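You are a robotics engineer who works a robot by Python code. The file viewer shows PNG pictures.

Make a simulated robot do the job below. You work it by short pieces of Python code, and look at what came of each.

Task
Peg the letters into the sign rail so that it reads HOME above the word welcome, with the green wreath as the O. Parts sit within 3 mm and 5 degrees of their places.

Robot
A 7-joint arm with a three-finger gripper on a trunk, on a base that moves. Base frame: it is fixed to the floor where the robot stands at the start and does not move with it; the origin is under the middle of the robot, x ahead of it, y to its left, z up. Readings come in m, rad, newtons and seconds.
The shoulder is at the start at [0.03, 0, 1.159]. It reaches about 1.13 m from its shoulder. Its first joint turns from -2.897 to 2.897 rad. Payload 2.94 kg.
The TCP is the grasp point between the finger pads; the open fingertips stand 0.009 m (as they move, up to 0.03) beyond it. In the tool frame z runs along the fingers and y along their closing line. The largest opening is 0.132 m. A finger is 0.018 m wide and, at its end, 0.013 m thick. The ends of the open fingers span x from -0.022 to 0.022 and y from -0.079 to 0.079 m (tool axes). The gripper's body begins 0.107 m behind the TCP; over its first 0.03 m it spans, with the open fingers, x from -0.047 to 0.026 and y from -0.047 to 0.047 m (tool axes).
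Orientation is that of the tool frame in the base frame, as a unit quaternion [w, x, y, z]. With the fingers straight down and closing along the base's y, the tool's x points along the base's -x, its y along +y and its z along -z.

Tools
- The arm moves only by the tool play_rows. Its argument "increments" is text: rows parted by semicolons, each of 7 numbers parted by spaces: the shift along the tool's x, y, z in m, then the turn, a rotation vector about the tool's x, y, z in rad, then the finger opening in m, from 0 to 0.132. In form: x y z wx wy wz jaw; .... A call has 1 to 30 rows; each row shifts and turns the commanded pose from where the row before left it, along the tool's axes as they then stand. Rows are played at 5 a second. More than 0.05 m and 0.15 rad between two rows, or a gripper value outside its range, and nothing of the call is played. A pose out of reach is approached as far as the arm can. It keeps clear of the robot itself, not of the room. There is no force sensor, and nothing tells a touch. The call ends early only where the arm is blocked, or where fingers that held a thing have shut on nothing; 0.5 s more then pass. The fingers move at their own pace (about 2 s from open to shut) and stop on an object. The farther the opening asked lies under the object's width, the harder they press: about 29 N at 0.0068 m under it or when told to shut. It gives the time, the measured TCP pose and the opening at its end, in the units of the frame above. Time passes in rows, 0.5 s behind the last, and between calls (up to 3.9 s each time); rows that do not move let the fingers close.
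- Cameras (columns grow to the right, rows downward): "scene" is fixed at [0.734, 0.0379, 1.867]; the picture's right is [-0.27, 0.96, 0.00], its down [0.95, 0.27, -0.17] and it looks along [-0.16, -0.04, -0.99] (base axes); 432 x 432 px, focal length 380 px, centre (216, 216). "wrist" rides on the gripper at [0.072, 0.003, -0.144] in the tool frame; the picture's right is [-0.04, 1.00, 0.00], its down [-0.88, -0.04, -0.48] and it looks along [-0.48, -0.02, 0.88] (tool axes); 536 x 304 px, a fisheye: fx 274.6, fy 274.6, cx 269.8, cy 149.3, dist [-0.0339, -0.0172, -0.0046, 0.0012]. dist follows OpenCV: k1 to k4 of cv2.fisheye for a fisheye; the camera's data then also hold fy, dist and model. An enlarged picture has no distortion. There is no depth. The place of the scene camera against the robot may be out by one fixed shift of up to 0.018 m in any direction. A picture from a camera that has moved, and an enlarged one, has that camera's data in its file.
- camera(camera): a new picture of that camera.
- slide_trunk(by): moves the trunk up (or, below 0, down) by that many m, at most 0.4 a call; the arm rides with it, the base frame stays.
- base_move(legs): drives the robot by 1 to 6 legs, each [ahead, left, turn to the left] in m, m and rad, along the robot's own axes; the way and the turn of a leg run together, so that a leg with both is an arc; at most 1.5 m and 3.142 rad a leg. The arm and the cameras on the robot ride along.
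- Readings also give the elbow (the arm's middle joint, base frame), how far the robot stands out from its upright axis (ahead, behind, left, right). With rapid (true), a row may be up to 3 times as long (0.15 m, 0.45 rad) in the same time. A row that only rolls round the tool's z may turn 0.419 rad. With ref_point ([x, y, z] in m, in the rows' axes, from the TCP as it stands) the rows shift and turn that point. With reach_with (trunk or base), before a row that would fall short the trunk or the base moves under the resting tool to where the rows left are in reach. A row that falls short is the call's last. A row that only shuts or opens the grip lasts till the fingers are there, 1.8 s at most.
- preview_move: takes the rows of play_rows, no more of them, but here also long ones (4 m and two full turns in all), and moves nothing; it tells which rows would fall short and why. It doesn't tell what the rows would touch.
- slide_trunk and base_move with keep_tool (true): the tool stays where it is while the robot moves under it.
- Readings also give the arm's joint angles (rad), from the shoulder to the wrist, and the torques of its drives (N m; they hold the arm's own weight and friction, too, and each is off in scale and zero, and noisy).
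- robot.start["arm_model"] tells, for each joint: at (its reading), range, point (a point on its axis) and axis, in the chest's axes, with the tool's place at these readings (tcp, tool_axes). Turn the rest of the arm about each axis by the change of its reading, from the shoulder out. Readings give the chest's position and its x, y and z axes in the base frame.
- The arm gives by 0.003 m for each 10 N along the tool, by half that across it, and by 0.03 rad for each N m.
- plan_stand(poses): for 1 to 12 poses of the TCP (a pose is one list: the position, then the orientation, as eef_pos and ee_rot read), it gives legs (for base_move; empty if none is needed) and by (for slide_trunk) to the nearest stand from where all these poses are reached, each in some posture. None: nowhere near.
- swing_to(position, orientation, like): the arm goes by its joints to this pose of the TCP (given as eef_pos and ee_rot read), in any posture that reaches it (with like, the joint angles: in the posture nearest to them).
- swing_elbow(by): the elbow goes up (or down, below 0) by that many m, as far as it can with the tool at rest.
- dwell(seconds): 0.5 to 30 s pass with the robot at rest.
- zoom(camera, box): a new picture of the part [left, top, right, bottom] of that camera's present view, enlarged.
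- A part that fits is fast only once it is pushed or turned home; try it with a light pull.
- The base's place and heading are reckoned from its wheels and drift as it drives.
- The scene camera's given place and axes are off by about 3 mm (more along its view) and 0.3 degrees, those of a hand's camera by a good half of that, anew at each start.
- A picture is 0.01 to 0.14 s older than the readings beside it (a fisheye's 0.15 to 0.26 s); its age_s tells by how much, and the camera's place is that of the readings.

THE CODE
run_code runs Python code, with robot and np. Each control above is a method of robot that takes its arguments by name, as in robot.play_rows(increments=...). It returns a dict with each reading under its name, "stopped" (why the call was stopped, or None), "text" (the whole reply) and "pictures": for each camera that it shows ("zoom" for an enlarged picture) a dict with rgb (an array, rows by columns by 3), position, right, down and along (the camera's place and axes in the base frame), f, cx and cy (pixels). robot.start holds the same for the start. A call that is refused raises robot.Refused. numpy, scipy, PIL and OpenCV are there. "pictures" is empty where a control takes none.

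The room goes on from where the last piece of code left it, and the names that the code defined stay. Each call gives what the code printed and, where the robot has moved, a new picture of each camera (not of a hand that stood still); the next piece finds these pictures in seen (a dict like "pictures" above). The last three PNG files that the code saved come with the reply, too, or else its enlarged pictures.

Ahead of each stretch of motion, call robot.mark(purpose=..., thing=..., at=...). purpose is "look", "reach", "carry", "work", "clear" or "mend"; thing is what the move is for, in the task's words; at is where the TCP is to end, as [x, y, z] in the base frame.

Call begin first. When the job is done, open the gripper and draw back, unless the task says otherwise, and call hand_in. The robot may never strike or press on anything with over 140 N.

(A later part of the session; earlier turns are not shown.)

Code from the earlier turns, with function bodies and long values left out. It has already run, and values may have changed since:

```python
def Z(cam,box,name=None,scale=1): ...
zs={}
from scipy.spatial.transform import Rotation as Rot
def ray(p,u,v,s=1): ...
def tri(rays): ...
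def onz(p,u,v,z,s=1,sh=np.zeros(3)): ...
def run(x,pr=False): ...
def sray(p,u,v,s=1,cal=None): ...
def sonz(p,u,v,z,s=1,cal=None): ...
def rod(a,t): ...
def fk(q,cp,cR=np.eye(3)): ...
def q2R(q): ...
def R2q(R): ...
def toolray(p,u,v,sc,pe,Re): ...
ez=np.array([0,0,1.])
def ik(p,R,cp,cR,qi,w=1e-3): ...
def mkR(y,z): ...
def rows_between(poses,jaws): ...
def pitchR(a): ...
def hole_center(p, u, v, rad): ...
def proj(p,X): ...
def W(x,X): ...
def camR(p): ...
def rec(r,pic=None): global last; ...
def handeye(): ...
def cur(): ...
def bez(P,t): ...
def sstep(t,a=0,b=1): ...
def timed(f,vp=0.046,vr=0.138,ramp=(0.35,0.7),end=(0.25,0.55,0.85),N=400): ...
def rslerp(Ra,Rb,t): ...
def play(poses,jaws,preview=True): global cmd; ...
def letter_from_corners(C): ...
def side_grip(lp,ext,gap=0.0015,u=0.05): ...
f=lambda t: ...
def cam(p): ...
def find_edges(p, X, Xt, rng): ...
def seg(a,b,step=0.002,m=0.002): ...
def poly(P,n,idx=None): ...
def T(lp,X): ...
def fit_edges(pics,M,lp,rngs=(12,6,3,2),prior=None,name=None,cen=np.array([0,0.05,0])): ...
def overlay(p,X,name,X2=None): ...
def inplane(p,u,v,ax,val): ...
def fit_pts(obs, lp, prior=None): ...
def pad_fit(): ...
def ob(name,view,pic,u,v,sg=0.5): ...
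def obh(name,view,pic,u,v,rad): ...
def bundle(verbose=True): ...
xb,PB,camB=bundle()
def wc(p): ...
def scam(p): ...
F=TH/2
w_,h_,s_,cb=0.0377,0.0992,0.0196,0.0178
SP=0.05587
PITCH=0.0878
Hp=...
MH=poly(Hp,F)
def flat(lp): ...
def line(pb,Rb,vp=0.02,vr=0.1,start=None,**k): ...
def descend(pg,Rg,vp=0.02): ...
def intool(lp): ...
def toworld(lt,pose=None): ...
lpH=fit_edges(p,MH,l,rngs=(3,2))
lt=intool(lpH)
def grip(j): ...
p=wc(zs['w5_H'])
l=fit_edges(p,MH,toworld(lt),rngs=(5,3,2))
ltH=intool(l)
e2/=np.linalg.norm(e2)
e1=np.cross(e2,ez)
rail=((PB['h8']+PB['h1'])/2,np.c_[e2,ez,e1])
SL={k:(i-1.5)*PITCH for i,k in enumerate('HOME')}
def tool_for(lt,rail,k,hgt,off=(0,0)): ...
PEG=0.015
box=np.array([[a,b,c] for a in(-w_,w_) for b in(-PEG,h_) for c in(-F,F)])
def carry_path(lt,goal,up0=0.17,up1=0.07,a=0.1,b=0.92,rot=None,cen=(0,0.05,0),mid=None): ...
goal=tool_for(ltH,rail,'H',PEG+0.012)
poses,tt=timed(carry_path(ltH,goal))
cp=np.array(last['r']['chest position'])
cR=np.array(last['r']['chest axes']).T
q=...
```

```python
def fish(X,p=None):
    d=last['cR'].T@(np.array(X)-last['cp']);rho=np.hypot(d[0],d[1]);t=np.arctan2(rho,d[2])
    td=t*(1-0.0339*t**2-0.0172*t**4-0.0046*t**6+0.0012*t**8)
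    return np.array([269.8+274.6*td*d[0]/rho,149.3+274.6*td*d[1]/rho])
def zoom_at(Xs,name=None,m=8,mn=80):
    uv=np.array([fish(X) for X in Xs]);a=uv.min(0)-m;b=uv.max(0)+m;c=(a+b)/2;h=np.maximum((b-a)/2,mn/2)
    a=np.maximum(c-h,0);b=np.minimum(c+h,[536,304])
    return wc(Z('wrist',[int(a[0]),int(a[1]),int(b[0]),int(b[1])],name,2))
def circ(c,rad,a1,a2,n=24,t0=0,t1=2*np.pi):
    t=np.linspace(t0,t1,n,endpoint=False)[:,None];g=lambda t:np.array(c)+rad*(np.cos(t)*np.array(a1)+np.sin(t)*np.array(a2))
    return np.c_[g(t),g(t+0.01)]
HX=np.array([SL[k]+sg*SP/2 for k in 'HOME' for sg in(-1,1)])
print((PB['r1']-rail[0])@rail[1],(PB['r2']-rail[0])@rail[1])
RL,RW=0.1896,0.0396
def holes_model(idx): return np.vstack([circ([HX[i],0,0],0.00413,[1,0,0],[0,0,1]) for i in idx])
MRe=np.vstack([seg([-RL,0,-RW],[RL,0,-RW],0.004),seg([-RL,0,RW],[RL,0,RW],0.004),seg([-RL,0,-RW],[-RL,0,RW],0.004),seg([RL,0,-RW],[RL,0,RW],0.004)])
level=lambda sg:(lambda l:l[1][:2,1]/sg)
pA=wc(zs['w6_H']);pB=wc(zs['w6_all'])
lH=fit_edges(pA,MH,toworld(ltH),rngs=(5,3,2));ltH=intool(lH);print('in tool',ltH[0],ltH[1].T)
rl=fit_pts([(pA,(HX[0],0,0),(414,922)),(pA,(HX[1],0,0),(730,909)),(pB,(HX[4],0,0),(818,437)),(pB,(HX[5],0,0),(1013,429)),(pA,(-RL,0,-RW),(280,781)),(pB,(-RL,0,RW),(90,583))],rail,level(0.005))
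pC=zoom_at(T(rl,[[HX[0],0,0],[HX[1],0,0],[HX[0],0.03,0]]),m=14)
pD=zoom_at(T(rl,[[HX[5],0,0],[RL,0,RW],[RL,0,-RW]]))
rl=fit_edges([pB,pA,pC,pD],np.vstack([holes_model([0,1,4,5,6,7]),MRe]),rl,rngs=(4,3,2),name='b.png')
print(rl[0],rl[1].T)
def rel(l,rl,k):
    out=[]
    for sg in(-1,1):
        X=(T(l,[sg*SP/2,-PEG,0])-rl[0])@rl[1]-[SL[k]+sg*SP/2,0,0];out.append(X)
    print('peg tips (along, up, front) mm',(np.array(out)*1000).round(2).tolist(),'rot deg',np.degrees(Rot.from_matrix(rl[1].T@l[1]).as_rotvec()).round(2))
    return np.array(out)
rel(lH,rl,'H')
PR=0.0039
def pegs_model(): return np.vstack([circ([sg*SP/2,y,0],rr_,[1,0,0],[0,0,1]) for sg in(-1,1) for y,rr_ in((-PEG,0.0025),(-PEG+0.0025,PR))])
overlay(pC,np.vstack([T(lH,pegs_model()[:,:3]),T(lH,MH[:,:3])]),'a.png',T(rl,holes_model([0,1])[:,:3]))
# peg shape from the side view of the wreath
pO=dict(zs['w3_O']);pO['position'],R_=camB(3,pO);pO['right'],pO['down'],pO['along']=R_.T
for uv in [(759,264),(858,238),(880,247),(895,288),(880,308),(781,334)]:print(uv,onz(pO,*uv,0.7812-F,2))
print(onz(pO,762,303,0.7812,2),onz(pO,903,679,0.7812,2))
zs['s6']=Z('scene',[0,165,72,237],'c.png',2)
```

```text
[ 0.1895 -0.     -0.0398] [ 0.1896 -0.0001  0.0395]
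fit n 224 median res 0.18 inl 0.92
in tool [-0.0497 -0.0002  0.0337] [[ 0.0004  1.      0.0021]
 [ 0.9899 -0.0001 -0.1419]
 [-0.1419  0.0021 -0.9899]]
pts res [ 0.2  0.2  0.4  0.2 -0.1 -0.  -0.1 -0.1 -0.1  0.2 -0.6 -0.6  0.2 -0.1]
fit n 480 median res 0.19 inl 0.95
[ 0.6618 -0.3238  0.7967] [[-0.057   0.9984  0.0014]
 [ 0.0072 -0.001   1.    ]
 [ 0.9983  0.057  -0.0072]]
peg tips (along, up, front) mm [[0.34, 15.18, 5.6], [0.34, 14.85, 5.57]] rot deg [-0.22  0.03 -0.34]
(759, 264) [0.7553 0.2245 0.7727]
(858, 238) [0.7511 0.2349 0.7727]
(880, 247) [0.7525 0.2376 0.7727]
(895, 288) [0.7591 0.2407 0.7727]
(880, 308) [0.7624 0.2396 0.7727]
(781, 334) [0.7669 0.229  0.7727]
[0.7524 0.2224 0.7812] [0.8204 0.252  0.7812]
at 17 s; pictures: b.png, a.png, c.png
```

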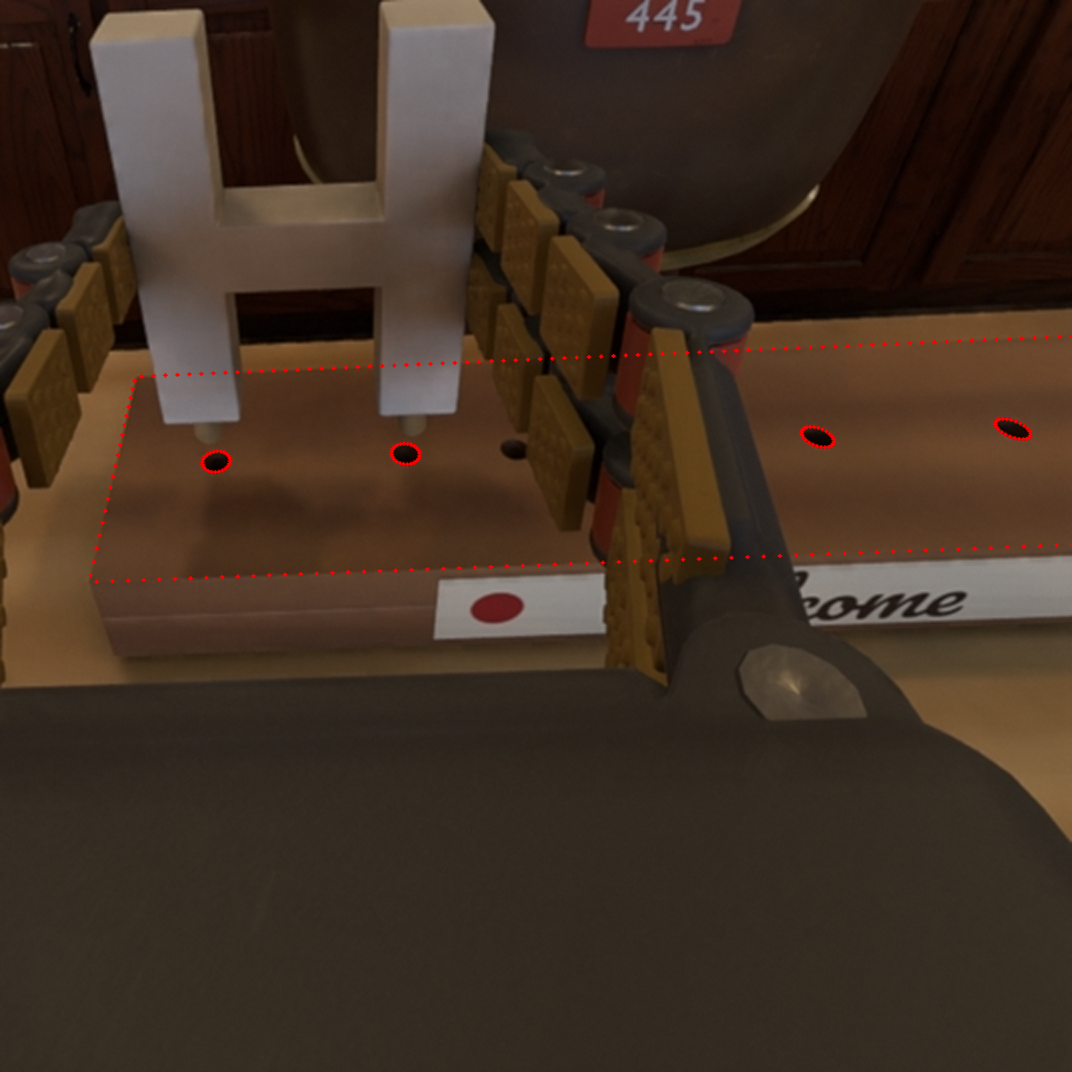

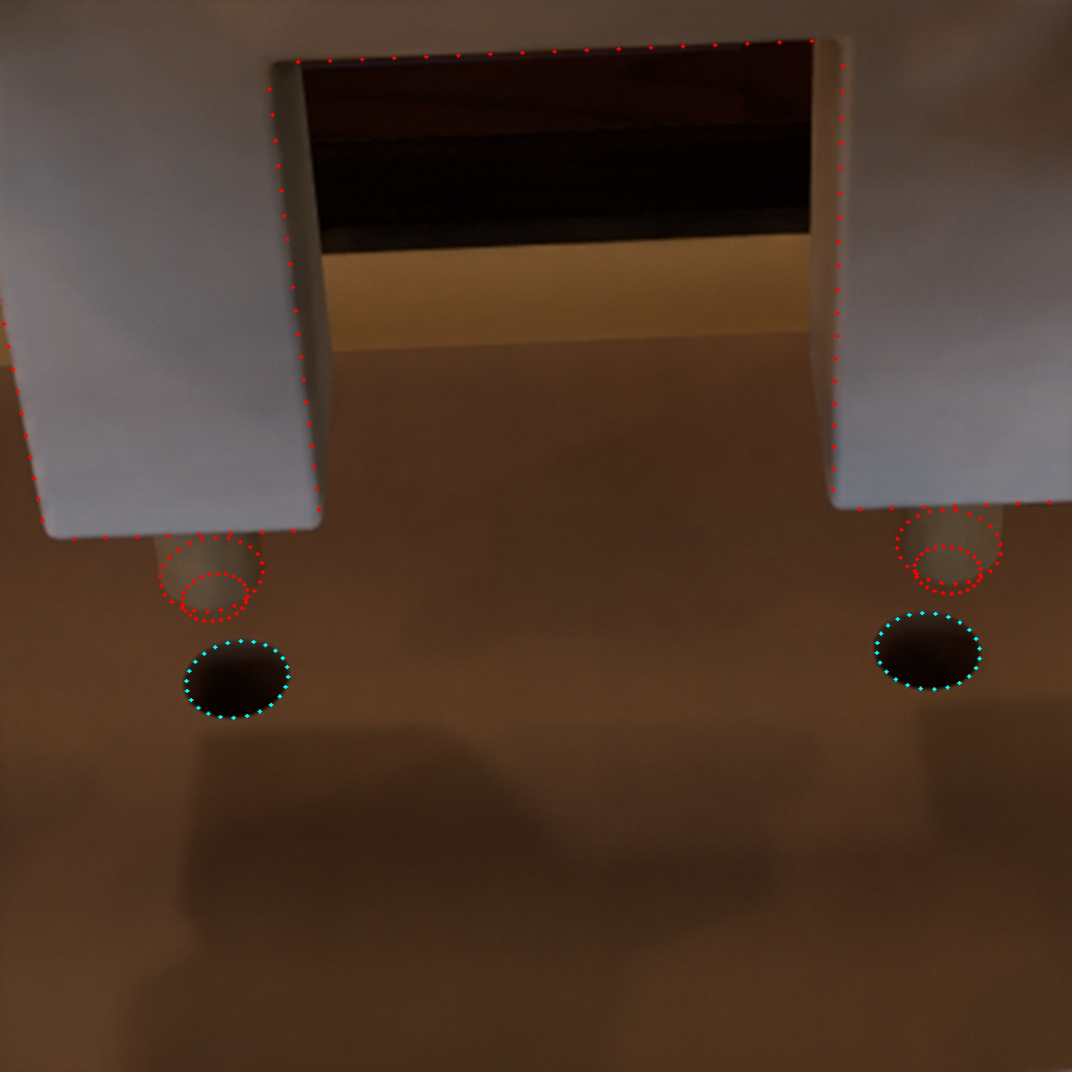

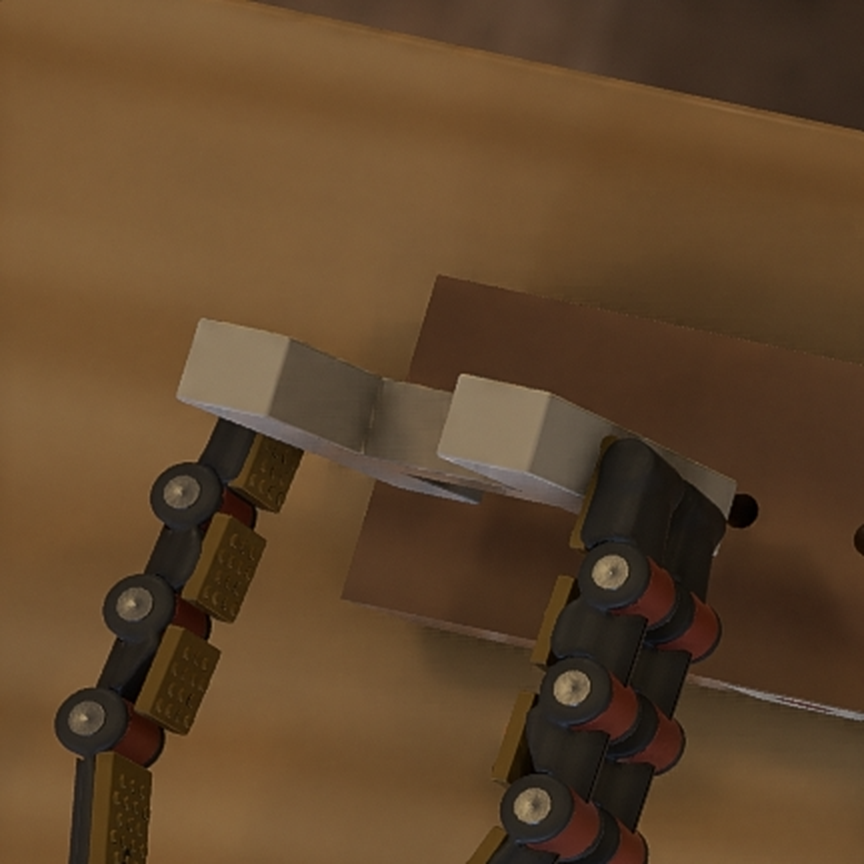

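```python
PEG=0.014
def torail(l,rl): # pose measured against rl, re-expressed in the scene-calibrated rail frame
    return T(rail,(l[0]-rl[0])@rl[1]),rail[1]@rl[1].T@l[1]
pS=scam(zs['s6']);ls=torail(lH,rl)
def rect(x0,x1,y): 
    P=[(x0,y,F),(x1,y,F),(x1,y,-F),(x0,y,-F)];return [seg(P[i],P[(i+1)%4]) for i in range(4)]
parts=rect(-w_,-w_+s_,h_)+rect(w_-s_,w_,h_)+[seg((w_,0,-F),(w_,0.04,-F)),seg((w_,0.07,-F),(w_,h_,-F)),seg((-w_,0,F),(-w_+s_,0,F)),seg((w_,0,-F),(w_,0,0))]
for M in parts:
    e,n,ok=find_edges(pS,T(ls,M[:,:3]),T(ls,M[:,3:]),3);d=np.median(((e-proj(pS,T(ls,M[:,:3])))*n).sum(1));print((d*n[0]*0.44).round(2),end=' ')
overlay(pS,T(ls,np.vstack(parts)[:,:3]),'c.png',T(rail,np.vstack([holes_model([0,1,2]),MRe])[:,:3]))
```

```text
[-0.28  1.29] [0.97 0.3 ] [-0.08  0.39] [1.01 0.31] [-0.28  1.29] [1.14 0.34] [-0.08  0.39] [1.05 0.32] [ 0.24 -0.47] [-0.04  0.08] [-0.05  0.22] [0.59 0.17]
at 17 s; pictures: c.png
```

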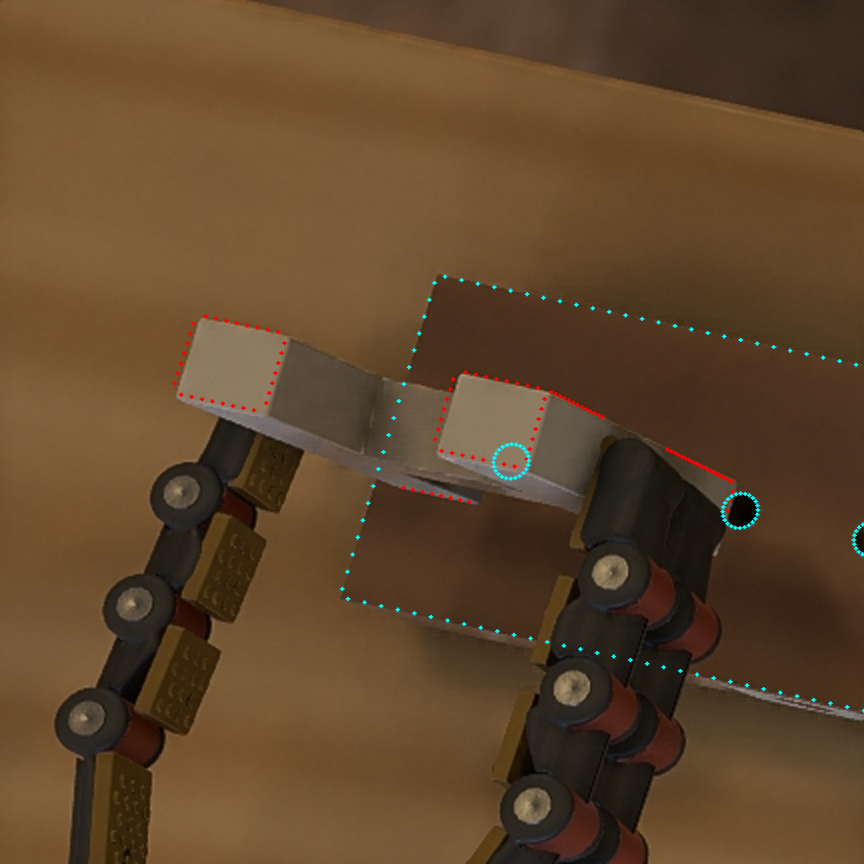

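```python
TH=0.0175;F=TH/2;MH=poly(Hp,F)
box=np.array([[a,b,c] for a in(-w_,w_) for b in(-PEG,h_) for c in(-F,F)])
lH=fit_edges([pA,pC],MH,lH,rngs=(3,2));ltH=intool(lH);rel(lH,rl,'H')
goal=tool_for(ltH,rl,'H',PEG+0.0025)
r=play(descend(*goal,vp=0.012),0.06)
def measure(k,M,lt,rl,holes,names=('a.png',None)):
    l=toworld(lt)
    pA=zoom_at(T(l,box),names[1])
    i=2*'HOME'.index(k)
    pC=zoom_at(T(rl,[[HX[i],0,0],[HX[i+1],0,0],[HX[i],0.02,0],[HX[i+1],0.02,0]]),m=14)
    pics=[pA,pC]
    for x0,x1 in((-RL,-RL/3),(-RL/3,RL/3),(RL/3,RL)):
        try: pics.append(zoom_at(T(rl,[[x,0,z] for x in(x0,x1) for z in(-RW,RW)])))
        except Exception as ex: print('zoom',ex)
    l=fit_edges([pA,pC],M,l,rngs=(5,3,2))
    MR=np.vstack([holes_model(holes),MRe])
    rl=fit_edges(pics[2:]+[pA],MR,rl,rngs=(10,6,3));rl=fit_edges(pics,MR,rl,rngs=(3,2))
    out=rel(l,rl,k);print('rail',rl[0],rl[1][:,0],rl[1][:,1]);lt2=intool(l);print('slip',(T(lt2,[0,0,0])-T(lt,[0,0,0]))*1000,np.degrees(Rot.from_matrix(lt[1].T@lt2[1]).as_rotvec()))
    overlay(pC,np.vstack([T(l,pegs_model()[:,:3]),T(l,M[:,:3])]),names[0],T(rl,MR[:,:3]))
    return lt2,rl,out
ltH,rl,out=measure('H',MH,ltH,rl,[0,1,4,5,6,7])
```

```text
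fit n 305 median res 0.19 inl 0.92
peg tips (along, up, front) mm [[0.34, 16.18, 5.21], [0.34, 15.84, 5.22]] rot deg [-0.21 -0.01 -0.35]
rows 4 stopped None t 17.8 open 0.076 
 tcp(cam) [ 0.696  -0.4549  0.8659] eef [ 0.6959 -0.4563  0.8649] 
 err [-0.0004 -0.0012 -0.001 ] [-0.0007 -0.0016  0.0044] 
 q [0.185, 1.253, 0.382, 1.044, -0.267, 1.878, -0.12] tq [0.2, -38.92, -15.54, -2.71, -0.13, 2.09, 0.4] chest [0.2901, -0.3133, 1.2427]
fit n 308 median res 0.20 inl 0.92
fit n 445 median res 0.11 inl 0.94
fit n 494 median res 0.10 inl 0.95
peg tips (along, up, front) mm [[-0.58, 1.81, 0.17], [-0.58, 1.86, -0.06]] rot deg [-0.05  0.24  0.05]
rail [ 0.6616 -0.3246  0.7962] [-0.057   0.9984  0.0001] [0.0054 0.0002 1.    ]
slip [-0.0149  0.0328 -0.0961] [-0.0606 -0.0126  0.0209]
at 18 s; pictures: scene, wrist, a.png
```

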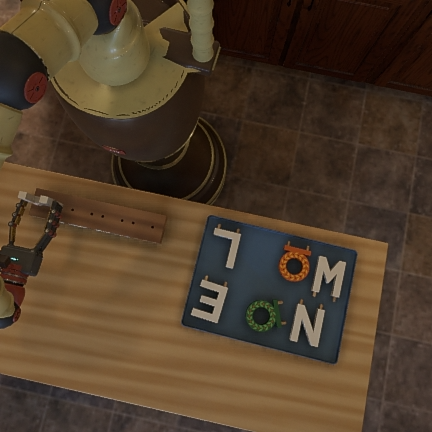

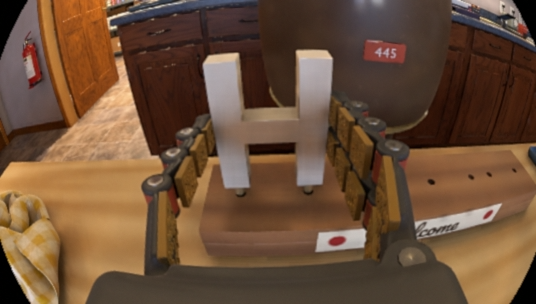

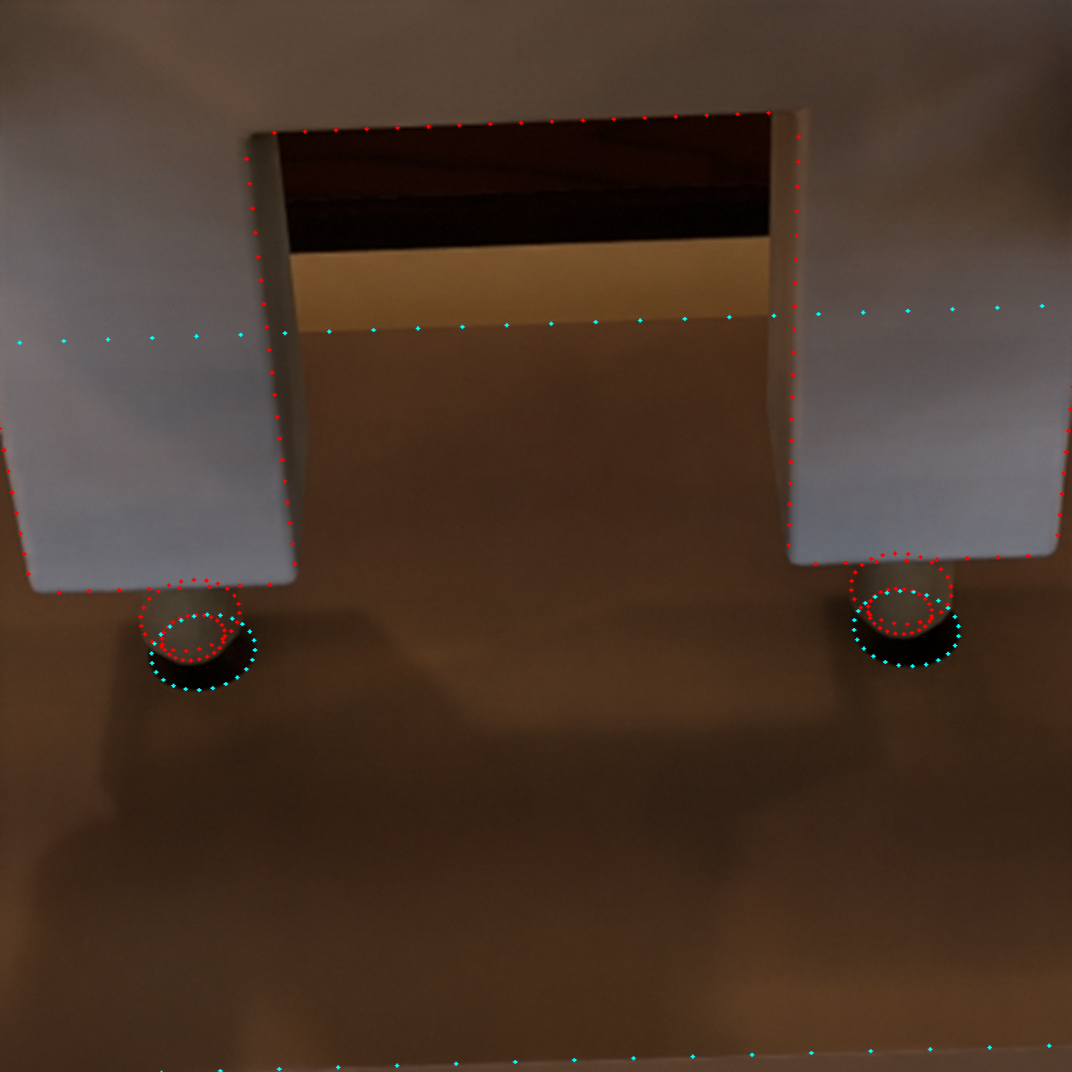

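```python
tq0=np.array(last['r']['joint torques'])
def force(tq0):
    r=last['r'];t,R,pts,ax=fk(np.array(r['joint angles']),np.array(r['chest position']),np.array(r['chest axes']).T)
    c=t+R[:,2]*0.024;J=np.cross(ax,c-pts);w=1/np.array([0.6,0.8,0.6,0.4,0.1,0.1,0.1])
    Fv=np.linalg.lstsq(J*w[:,None],(np.array(r['joint torques'])-tq0)*w,rcond=None)[0];print('force on letter ~',Fv.round(1));return Fv
def insert(k,lt,rl,hs_,jaw):
    poses=[cur()]+[tool_for(lt,rl,k,h) for h in hs_];return play(poses,jaw)
robot.mark(purpose='work',thing='letter H',at=tool_for(ltH,rl,'H',0)[0].tolist())
r=insert('H',ltH,rl,[0.0145,0.012,0.009,0.006,0.003,0.0005,-0.0015],0.06)
force(tq0)
ltH,rl,out=measure('H',MH,ltH,rl,[4,5,6,7],names=('a.png','b.png'))
```

```text
rows 7 stopped None t 19.4 open 0.076 
 tcp(cam) [ 0.6963 -0.4549  0.85  ] eef [ 0.696  -0.4556  0.8504] 
 err [ 0.0004 -0.0005  0.0014] [ 0.0002 -0.0026  0.0035] 
 q [0.185, 1.288, 0.377, 1.014, -0.265, 1.874, -0.119] tq [0.52, -33.32, -13.25, -2.27, 0.38, -0.09, 0.38] chest [0.2898, -0.3131, 1.2429]
force on letter ~ [-2.9  0.7 -8.2]
fit n 325 median res 0.19 inl 0.88
fit n 366 median res 0.11 inl 0.93
fit n 379 median res 0.10 inl 0.95
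peg tips (along, up, front) mm [[0.27, -13.13, 0.05], [0.27, -13.18, -0.08]] rot deg [-0.23  0.13 -0.05]
rail [ 0.6619 -0.3255  0.7953] [-0.0586  0.9983  0.0011] [ 0.007  -0.0007  1.    ]
slip [-0.0236  0.0011  0.0141] [0.0043 0.0183 0.0036]
at 19 s; pictures: scene, wrist, b.png, a.png
```

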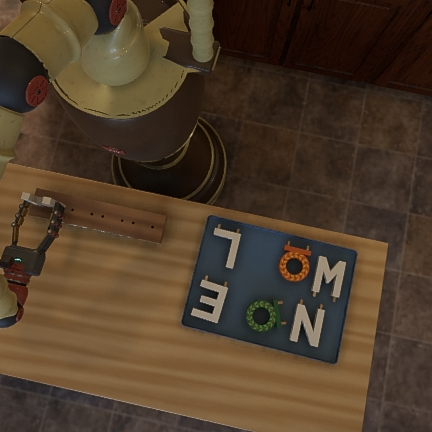

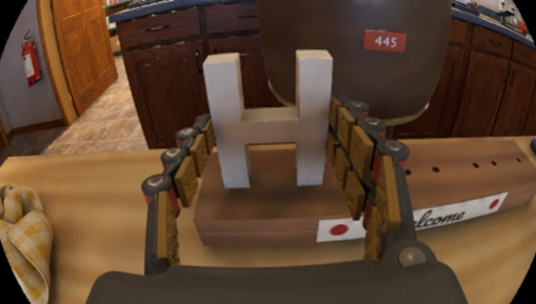

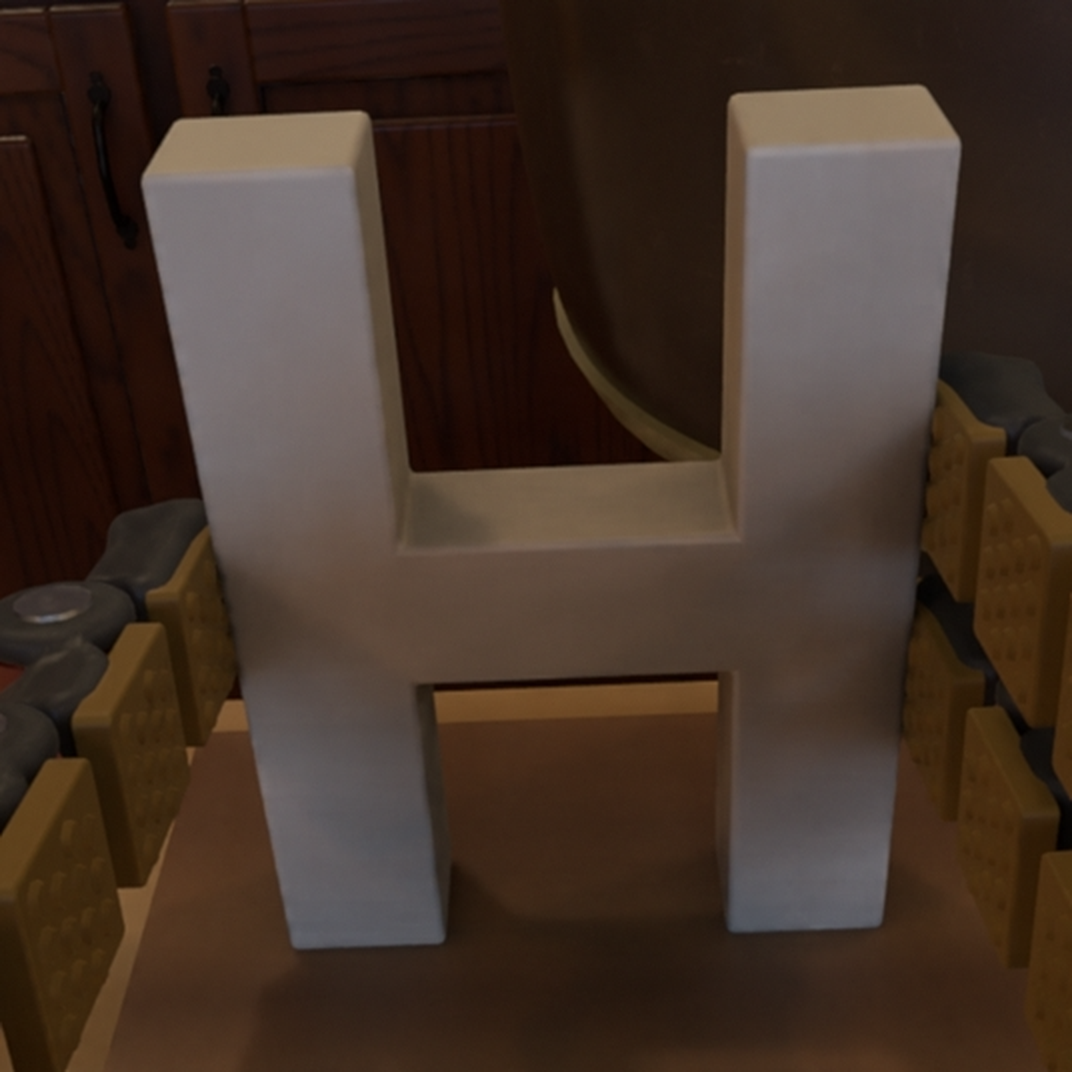

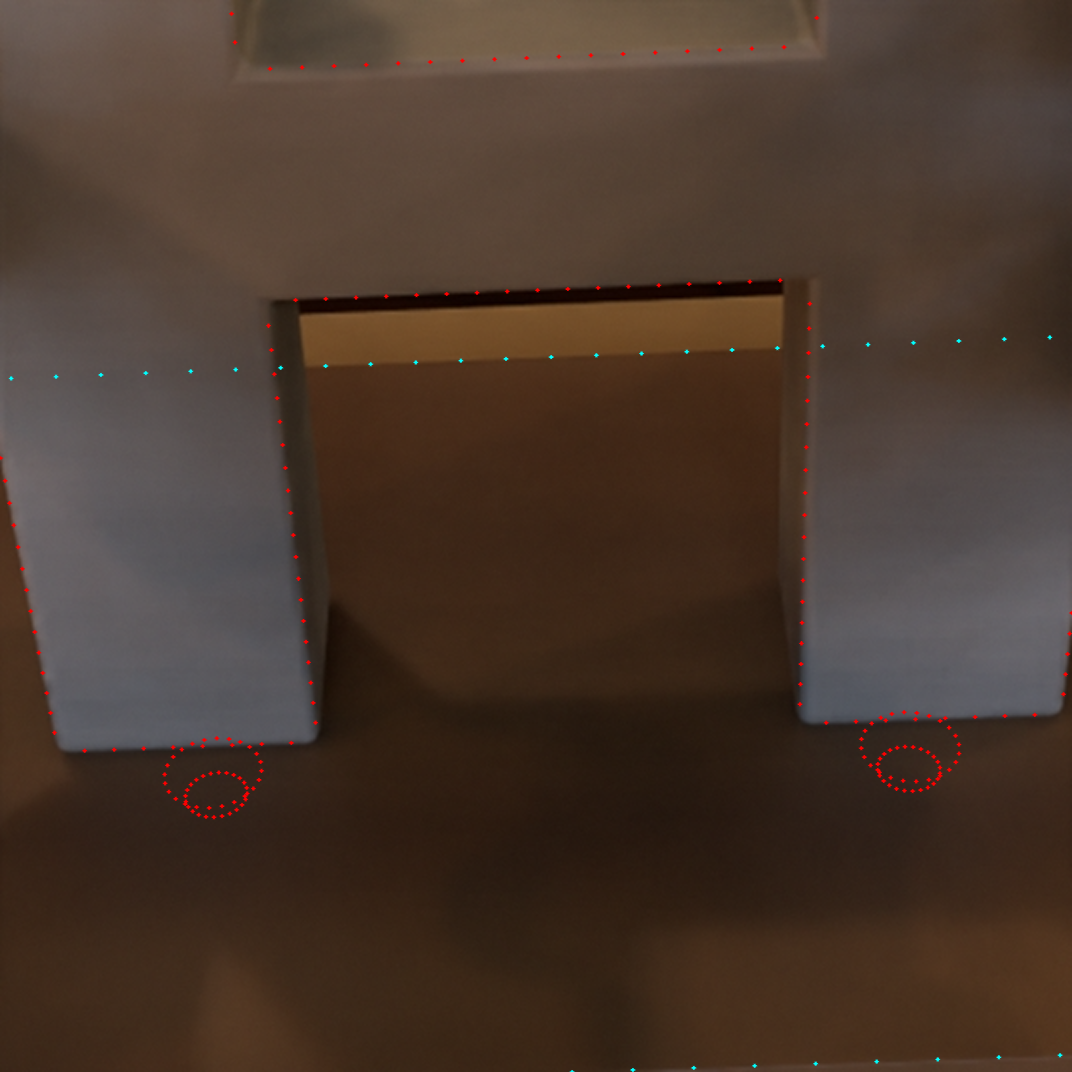

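```python
def nudge(dzs,jaw):
    p,R=cur();poses=[(p,R)]+[(p+rl[1][:,1]*d,R) for d in np.cumsum(dzs)];return play(poses,jaw)
r=nudge([-0.0015,-0.0015],0.06);force(tq0)
ltH,rl,out=measure('H',MH,ltH,rl,[4,5,6,7],names=('a.png',None))
```

```text
rows 2 stopped None t 20.1 open 0.076 
 tcp(cam) [ 0.696  -0.4548  0.8504] eef [ 0.6962 -0.4556  0.85  ] 
 err [-0.0003  0.0001  0.0034] [-0.0017  0.0141 -0.0006] 
 q [0.185, 1.304, 0.37, 1.002, -0.267, 1.892, -0.12] tq [-0.18, -28.71, -12.17, -3.94, 0.96, -4.23, 0.47] chest [0.2884, -0.3121, 1.2424]
force on letter ~ [ -0.4   1.3 -22.3]
fit n 321 median res 0.20 inl 0.89
fit n 376 median res 0.10 inl 0.91
fit n 394 median res 0.10 inl 0.95
peg tips (along, up, front) mm [[0.26, -13.38, -0.08], [0.26, -13.41, -0.19]] rot deg [ 0.1   0.11 -0.02]
rail [ 0.6612 -0.3254  0.7963] [-0.058   0.9983 -0.0002] [0.0114 0.0008 0.9999]
slip [ 0.0414 -0.0143 -0.1852] [-0.2215 -0.0216  0.0058]
at 20 s; pictures: scene, wrist, a.png
```

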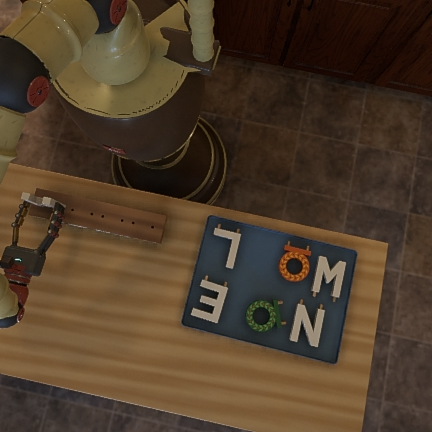

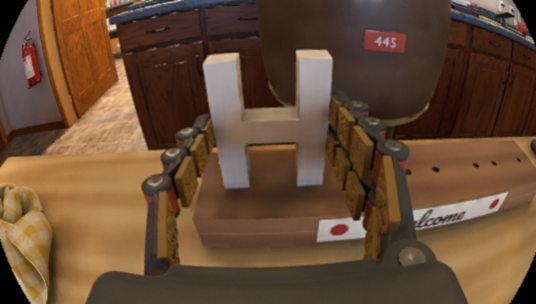

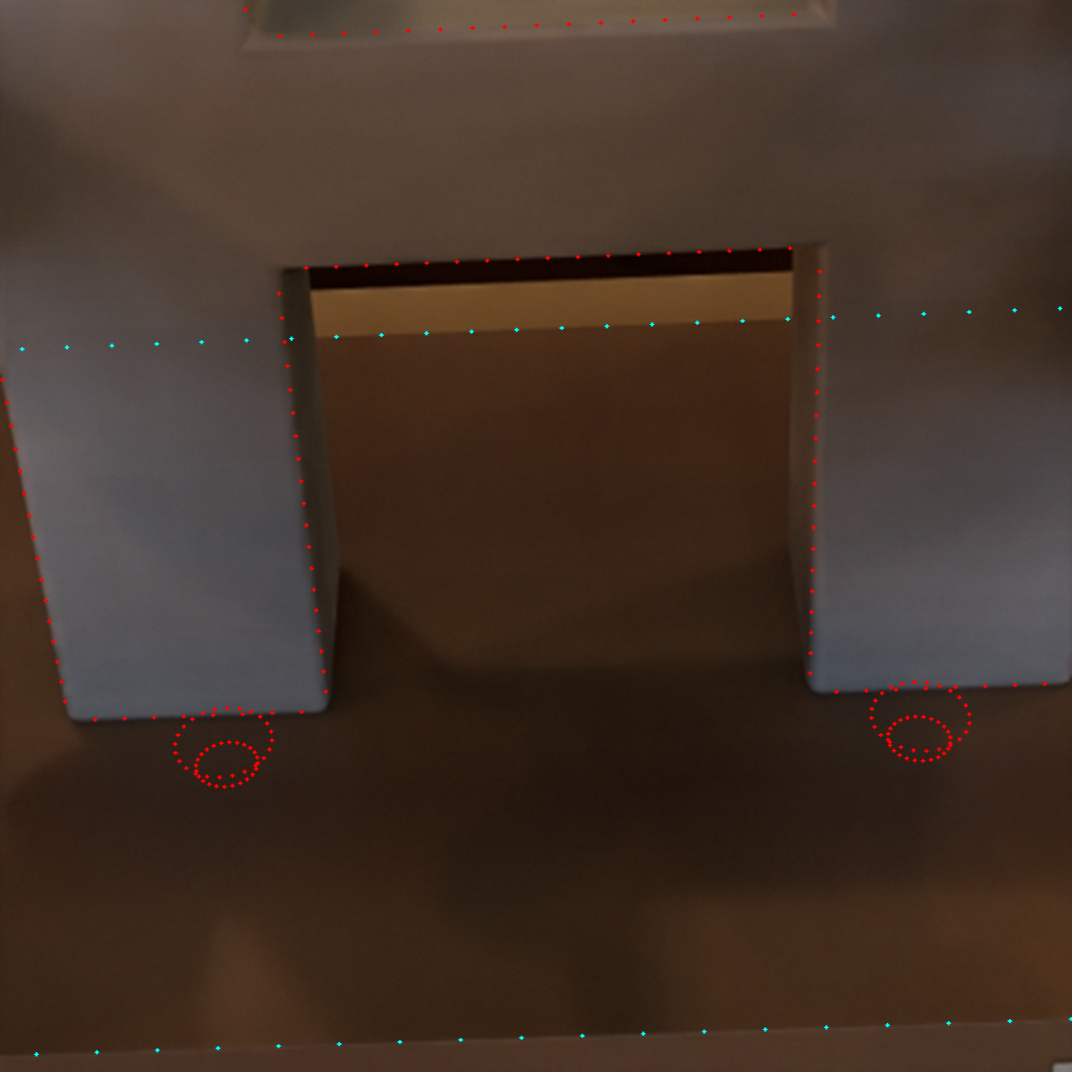

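```python
r=nudge([0.003,0.0023],0.06);force(tq0)
ltH,rl,out=measure('H',MH,ltH,rl,[4,5,6,7],names=('a.png',None))
```

```text
rows 2 stopped None t 20.7 open 0.076 
 tcp(cam) [ 0.6956 -0.4548  0.8503] eef [ 0.6959 -0.4556  0.8499] 
 err [-0.0004 -0.     -0.0054] [-0.0003 -0.0012  0.0005] 
 q [0.183, 1.299, 0.372, 1.007, -0.267, 1.888, -0.119] tq [-0.37, -36.0, -14.64, -3.59, 0.7, -0.01, 0.37] chest [0.289, -0.3125, 1.2419]
force on letter ~ [ 1.1  2.1 -7.4]
fit n 323 median res 0.20 inl 0.87
fit n 376 median res 0.10 inl 0.91
fit n 394 median res 0.10 inl 0.93
peg tips (along, up, front) mm [[0.25, -13.42, 0.05], [0.25, -13.42, -0.05]] rot deg [-0.23  0.1  -0.01]
rail [ 0.6614 -0.3254  0.7964] [-0.0582  0.9983  0.0001] [0.0045 0.0001 1.    ]
slip [ 0.1091  0.0527 -0.6179] [-0.663  -0.0262  0.0546]
at 21 s; pictures: scene, wrist, a.png
```

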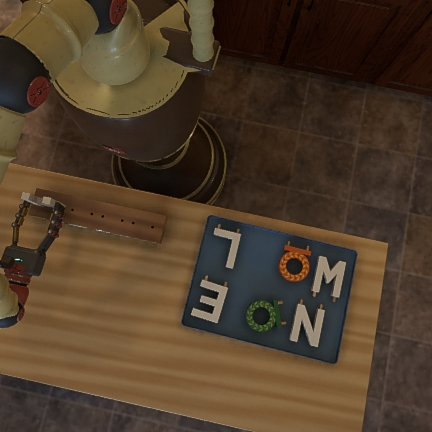

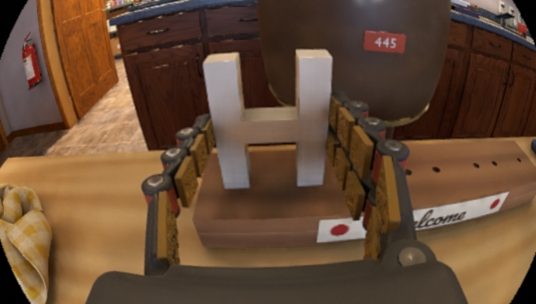

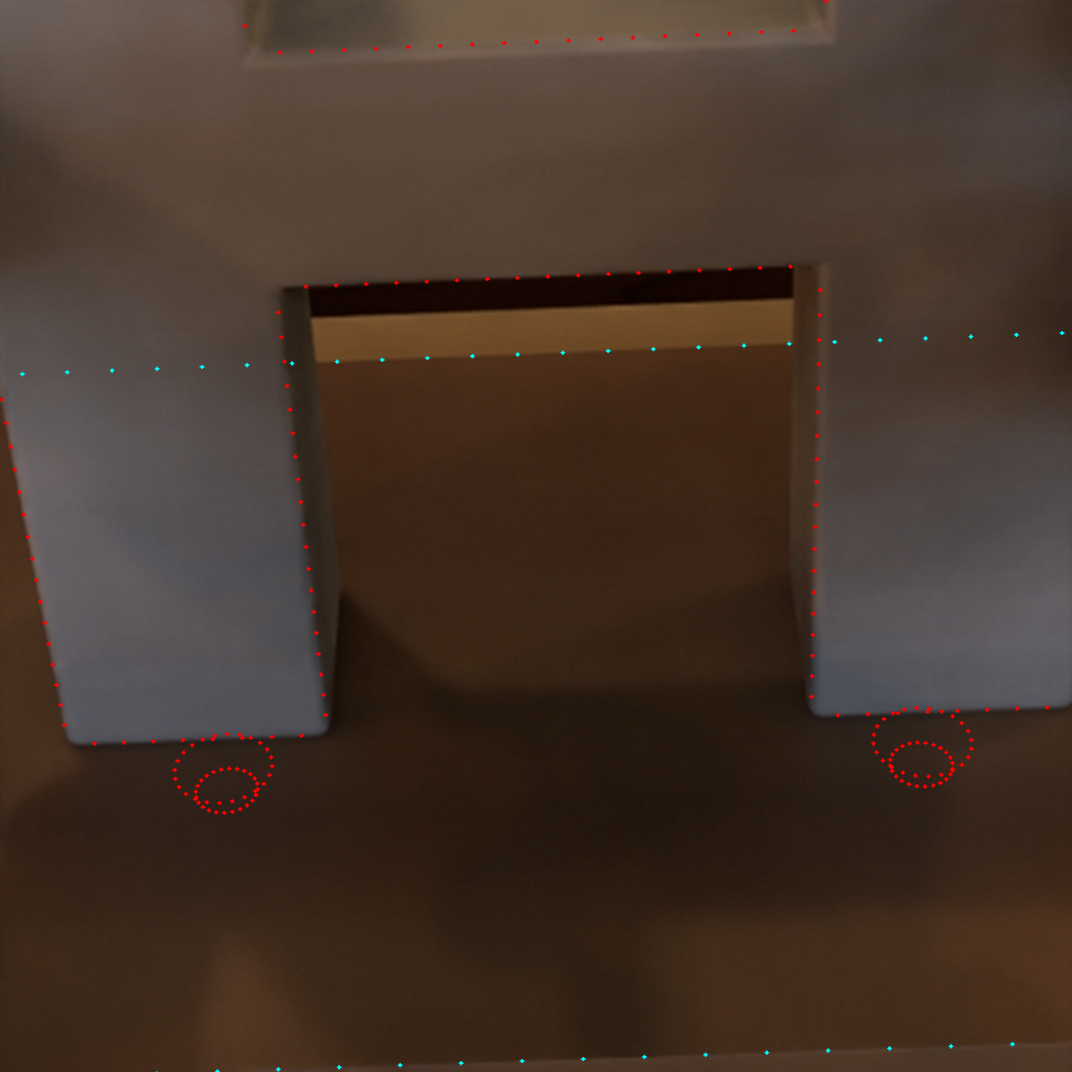

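```python
r=nudge([0.0022],0.06);force(tq0)
ltH,rl,out=measure('H',MH,ltH,rl,[4,5,6,7],names=('a.png',None))
```

```text
rows 1 stopped None t 21.2 open 0.076 
 tcp(cam) [ 0.6957 -0.4558  0.8525] eef [ 0.6955 -0.4555  0.8514] 
 err [ 0.0001 -0.0011  0.    ] [ 0.0018 -0.0094  0.0001] 
 q [0.185, 1.286, 0.377, 1.018, -0.267, 1.876, -0.12] tq [0.64, -38.85, -15.89, -2.93, -0.06, 2.07, 0.35] chest [0.2908, -0.3118, 1.2429]
force on letter ~ [ 0.4  0.2 -0. ]
fit n 303 median res 0.22 inl 0.88
fit n 368 median res 0.10 inl 0.92
fit n 390 median res 0.10 inl 0.95
peg tips (along, up, front) mm [[0.17, -13.29, 0.27], [0.17, -13.3, 0.13]] rot deg [-0.55  0.15 -0.01]
rail [ 0.6619 -0.3262  0.7984] [-0.058   0.9983  0.0009] [ 0.0012 -0.0008  1.    ]
slip [ 0.0143  0.0142 -0.0026] [ 0.0327  0.0244 -0.0244]
at 21 s; pictures: scene, wrist, a.png
```

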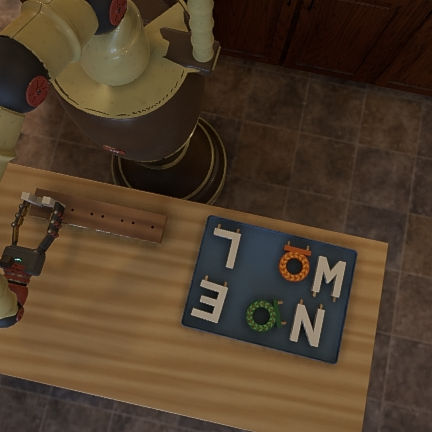

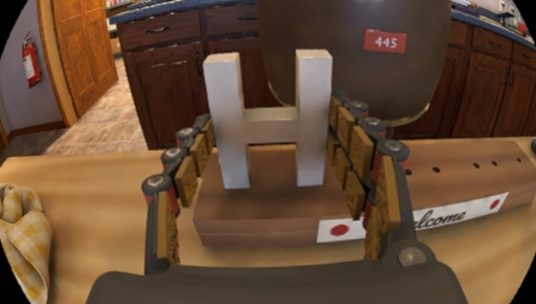

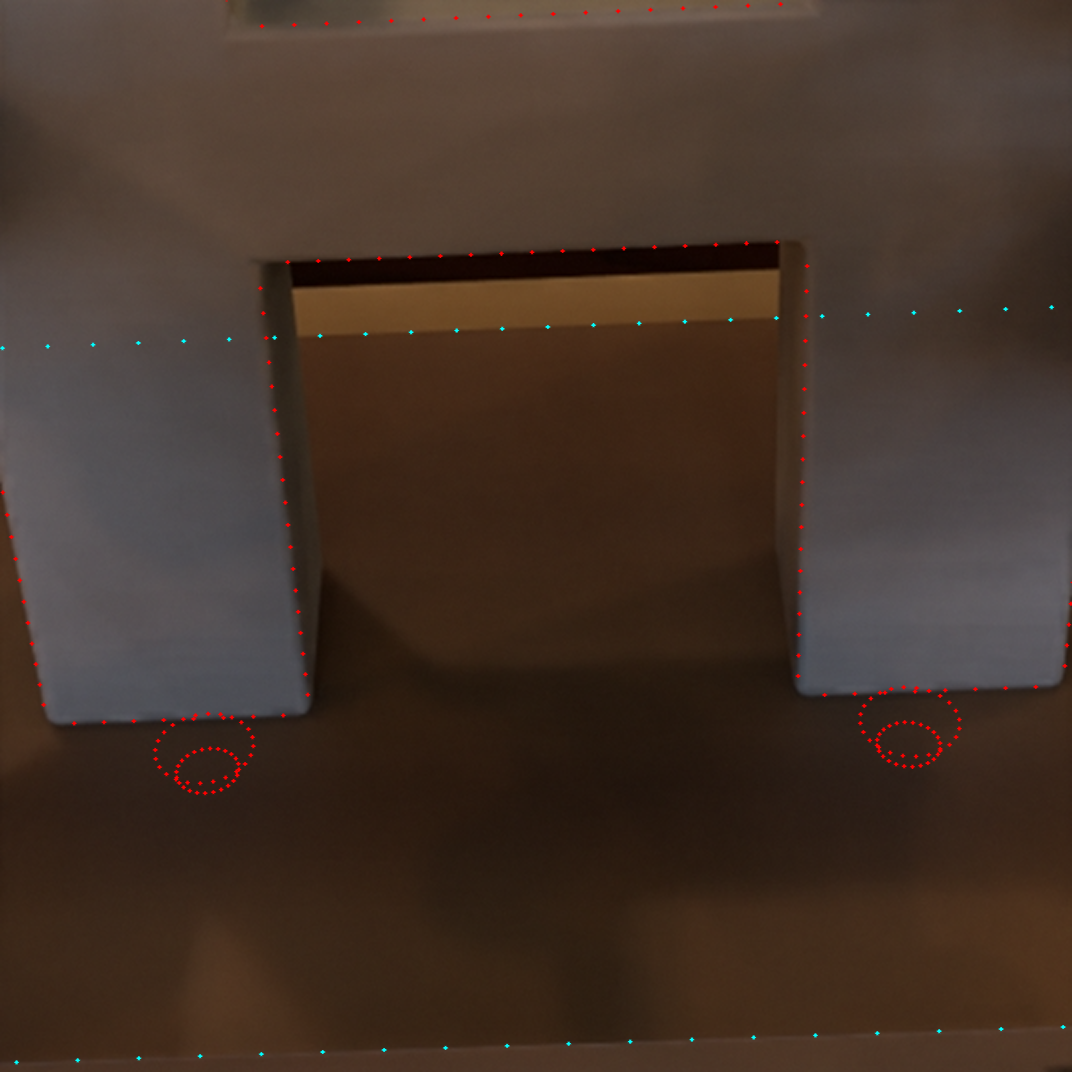

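```python
def rail_scene(holes,name=None):
    pics=[scam(Z('scene',[25,180,100,255])),scam(Z('scene',[97,190,172,265]))]
    out=[]
    for i in holes:
        p=pics[i//4];u,v=proj(p,T(rail,[HX[i],0,0]))[0];u2,v2,A,B=hole_center(p,u,v,8.5);out.append((i+1,round((u2-u)*0.49,2),round((v2-v)*0.49,2)))
    print('scene: hole shifts mm',out)
rail_scene([3,4,5,6,7])
r=nudge([0.001],0.06);force(tq0)
ltH,rl,out=measure('H',MH,ltH,rl,[4,5,6,7],names=('a.png',None))
rail_scene([3,4,5,6,7])
```

```text
scene: hole shifts mm [(4, np.float64(0.02), np.float64(0.06)), (5, np.float64(0.03), np.float64(0.04)), (6, np.float64(0.0), np.float64(0.01)), (7, np.float64(0.02), np.float64(-0.0)), (8, np.float64(-0.07), np.float64(-0.06))]
rows 1 stopped None t 21.7 open 0.076 
 tcp(cam) [ 0.6961 -0.4555  0.8539] eef [ 0.6962 -0.4548  0.8538] 
 err [0.0004 0.0004 0.0003] [-0.0003 -0.002   0.0001] 
 q [0.185, 1.281, 0.379, 1.023, -0.267, 1.873, -0.119] tq [0.34, -38.56, -15.27, -2.49, 0.04, 2.12, 0.41] chest [0.2908, -0.3119, 1.243]
force on letter ~ [-0.6  0.5 -0.1]
fit n 319 median res 0.22 inl 0.87
fit n 362 median res 0.10 inl 0.94
fit n 380 median res 0.10 inl 0.96
peg tips (along, up, front) mm [[-0.05, -12.29, 0.61], [-0.05, -12.22, 0.48]] rot deg [-0.92  0.13  0.07]
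rail [ 0.6621 -0.3257  0.7984] [-0.0582  0.9983 -0.0009] [0.0052 0.0012 1.    ]
slip [-0.0261  0.0009 -0.0057] [-0.0188 -0.0036 -0.0003]
scene: hole shifts mm [(4, np.float64(0.02), np.float64(0.06)), (5, np.float64(0.03), np.float64(0.04)), (6, np.float64(0.01), np.float64(0.01)), (7, np.float64(0.02), np.float64(-0.02)), (8, np.float64(-0.06), np.float64(-0.05))]
at 22 s; pictures: scene, wrist, a.png
```

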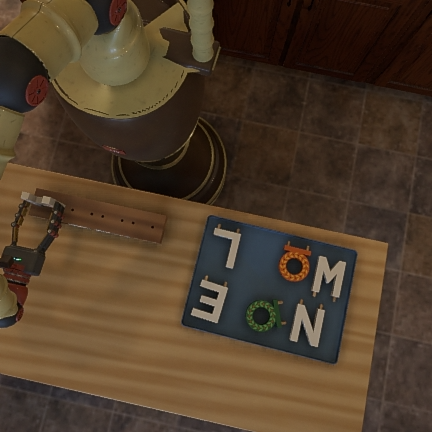

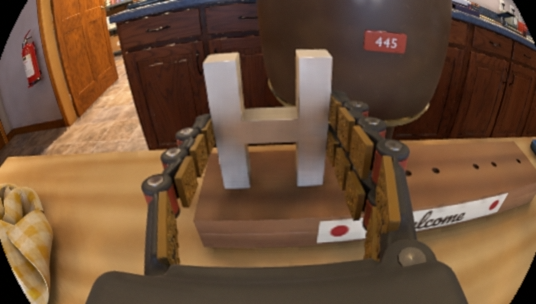

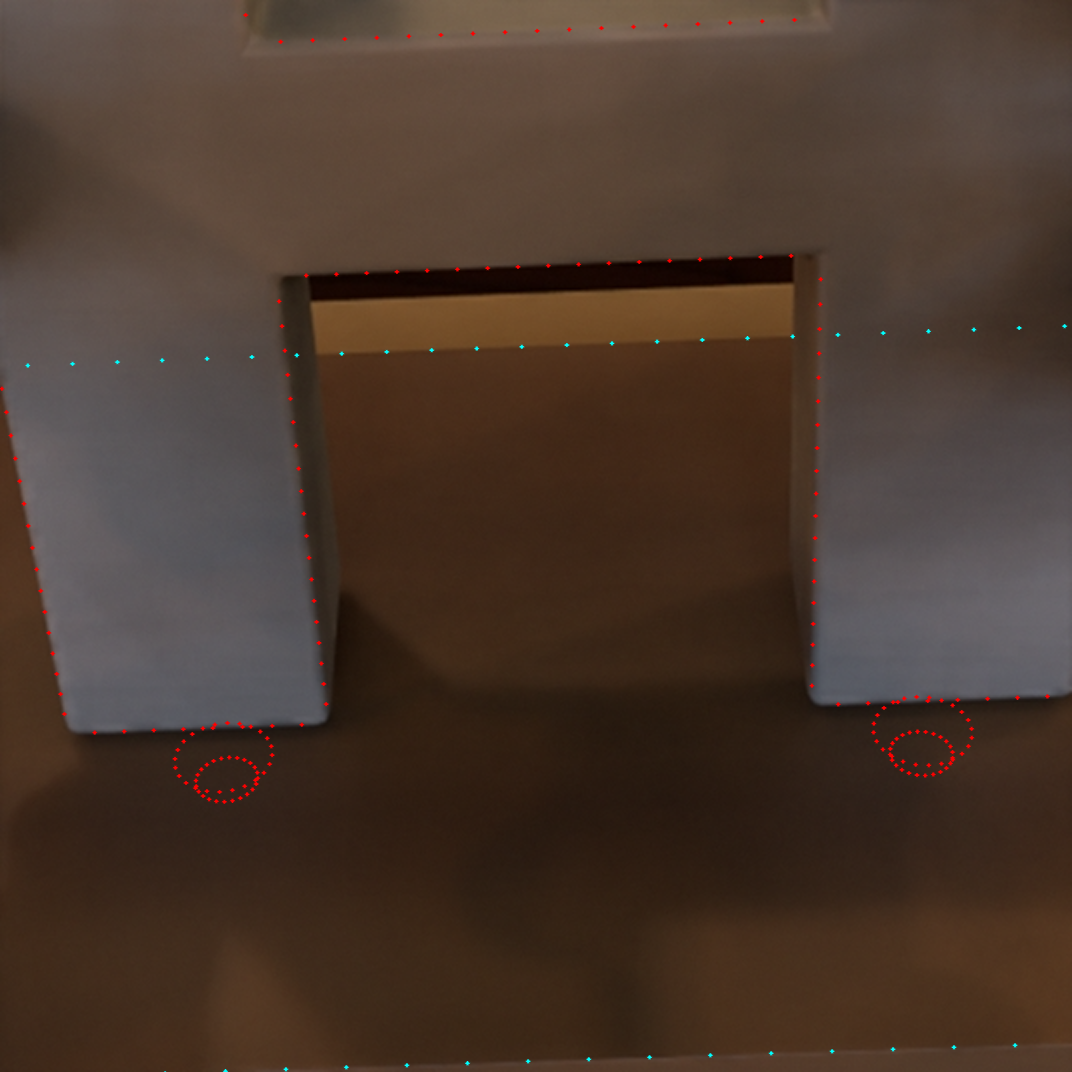

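```python
goal=tool_for(ltH,rl,'H',PEG+0.003)
robot.mark(purpose='work',thing='letter H',at=tool_for(ltH,rl,'H',0)[0].tolist())
r=play(line(*goal,vp=0.01),0.06);force(tq0)
ltH,rl,out=measure('H',MH,ltH,rl,[0,1,4,5,6,7],names=('a.png',None))
```

```text
rows 4 stopped None t 22.9 open 0.076 
 tcp(cam) [ 0.6972 -0.4554  0.8678] eef [ 0.696  -0.4549  0.8664] 
 err [ 0.0004 -0.     -0.0009] [ 0.0009  0.0005 -0.0053] 
 q [0.187, 1.262, 0.377, 1.035, -0.264, 1.897, -0.115] tq [0.27, -38.54, -15.78, -2.95, -0.01, 2.16, 0.39] chest [0.2908, -0.3119, 1.243]
force on letter ~ [0.3 0.4 0.2]
fit n 308 median res 0.21 inl 0.9
fit n 451 median res 0.12 inl 0.96
fit n 498 median res 0.10 inl 0.95
peg tips (along, up, front) mm [[0.14, 3.27, -0.67], [0.14, 3.11, -0.4]] rot deg [ 0.06 -0.28 -0.17]
rail [ 0.6631 -0.3256  0.7978] [-0.0577  0.9983  0.0031] [ 0.006  -0.0028  1.    ]
slip [ 0.027   0.0151 -0.0075] [ 0.0712 -0.0039  0.0131]
at 23 s; pictures: scene, wrist, a.png
```

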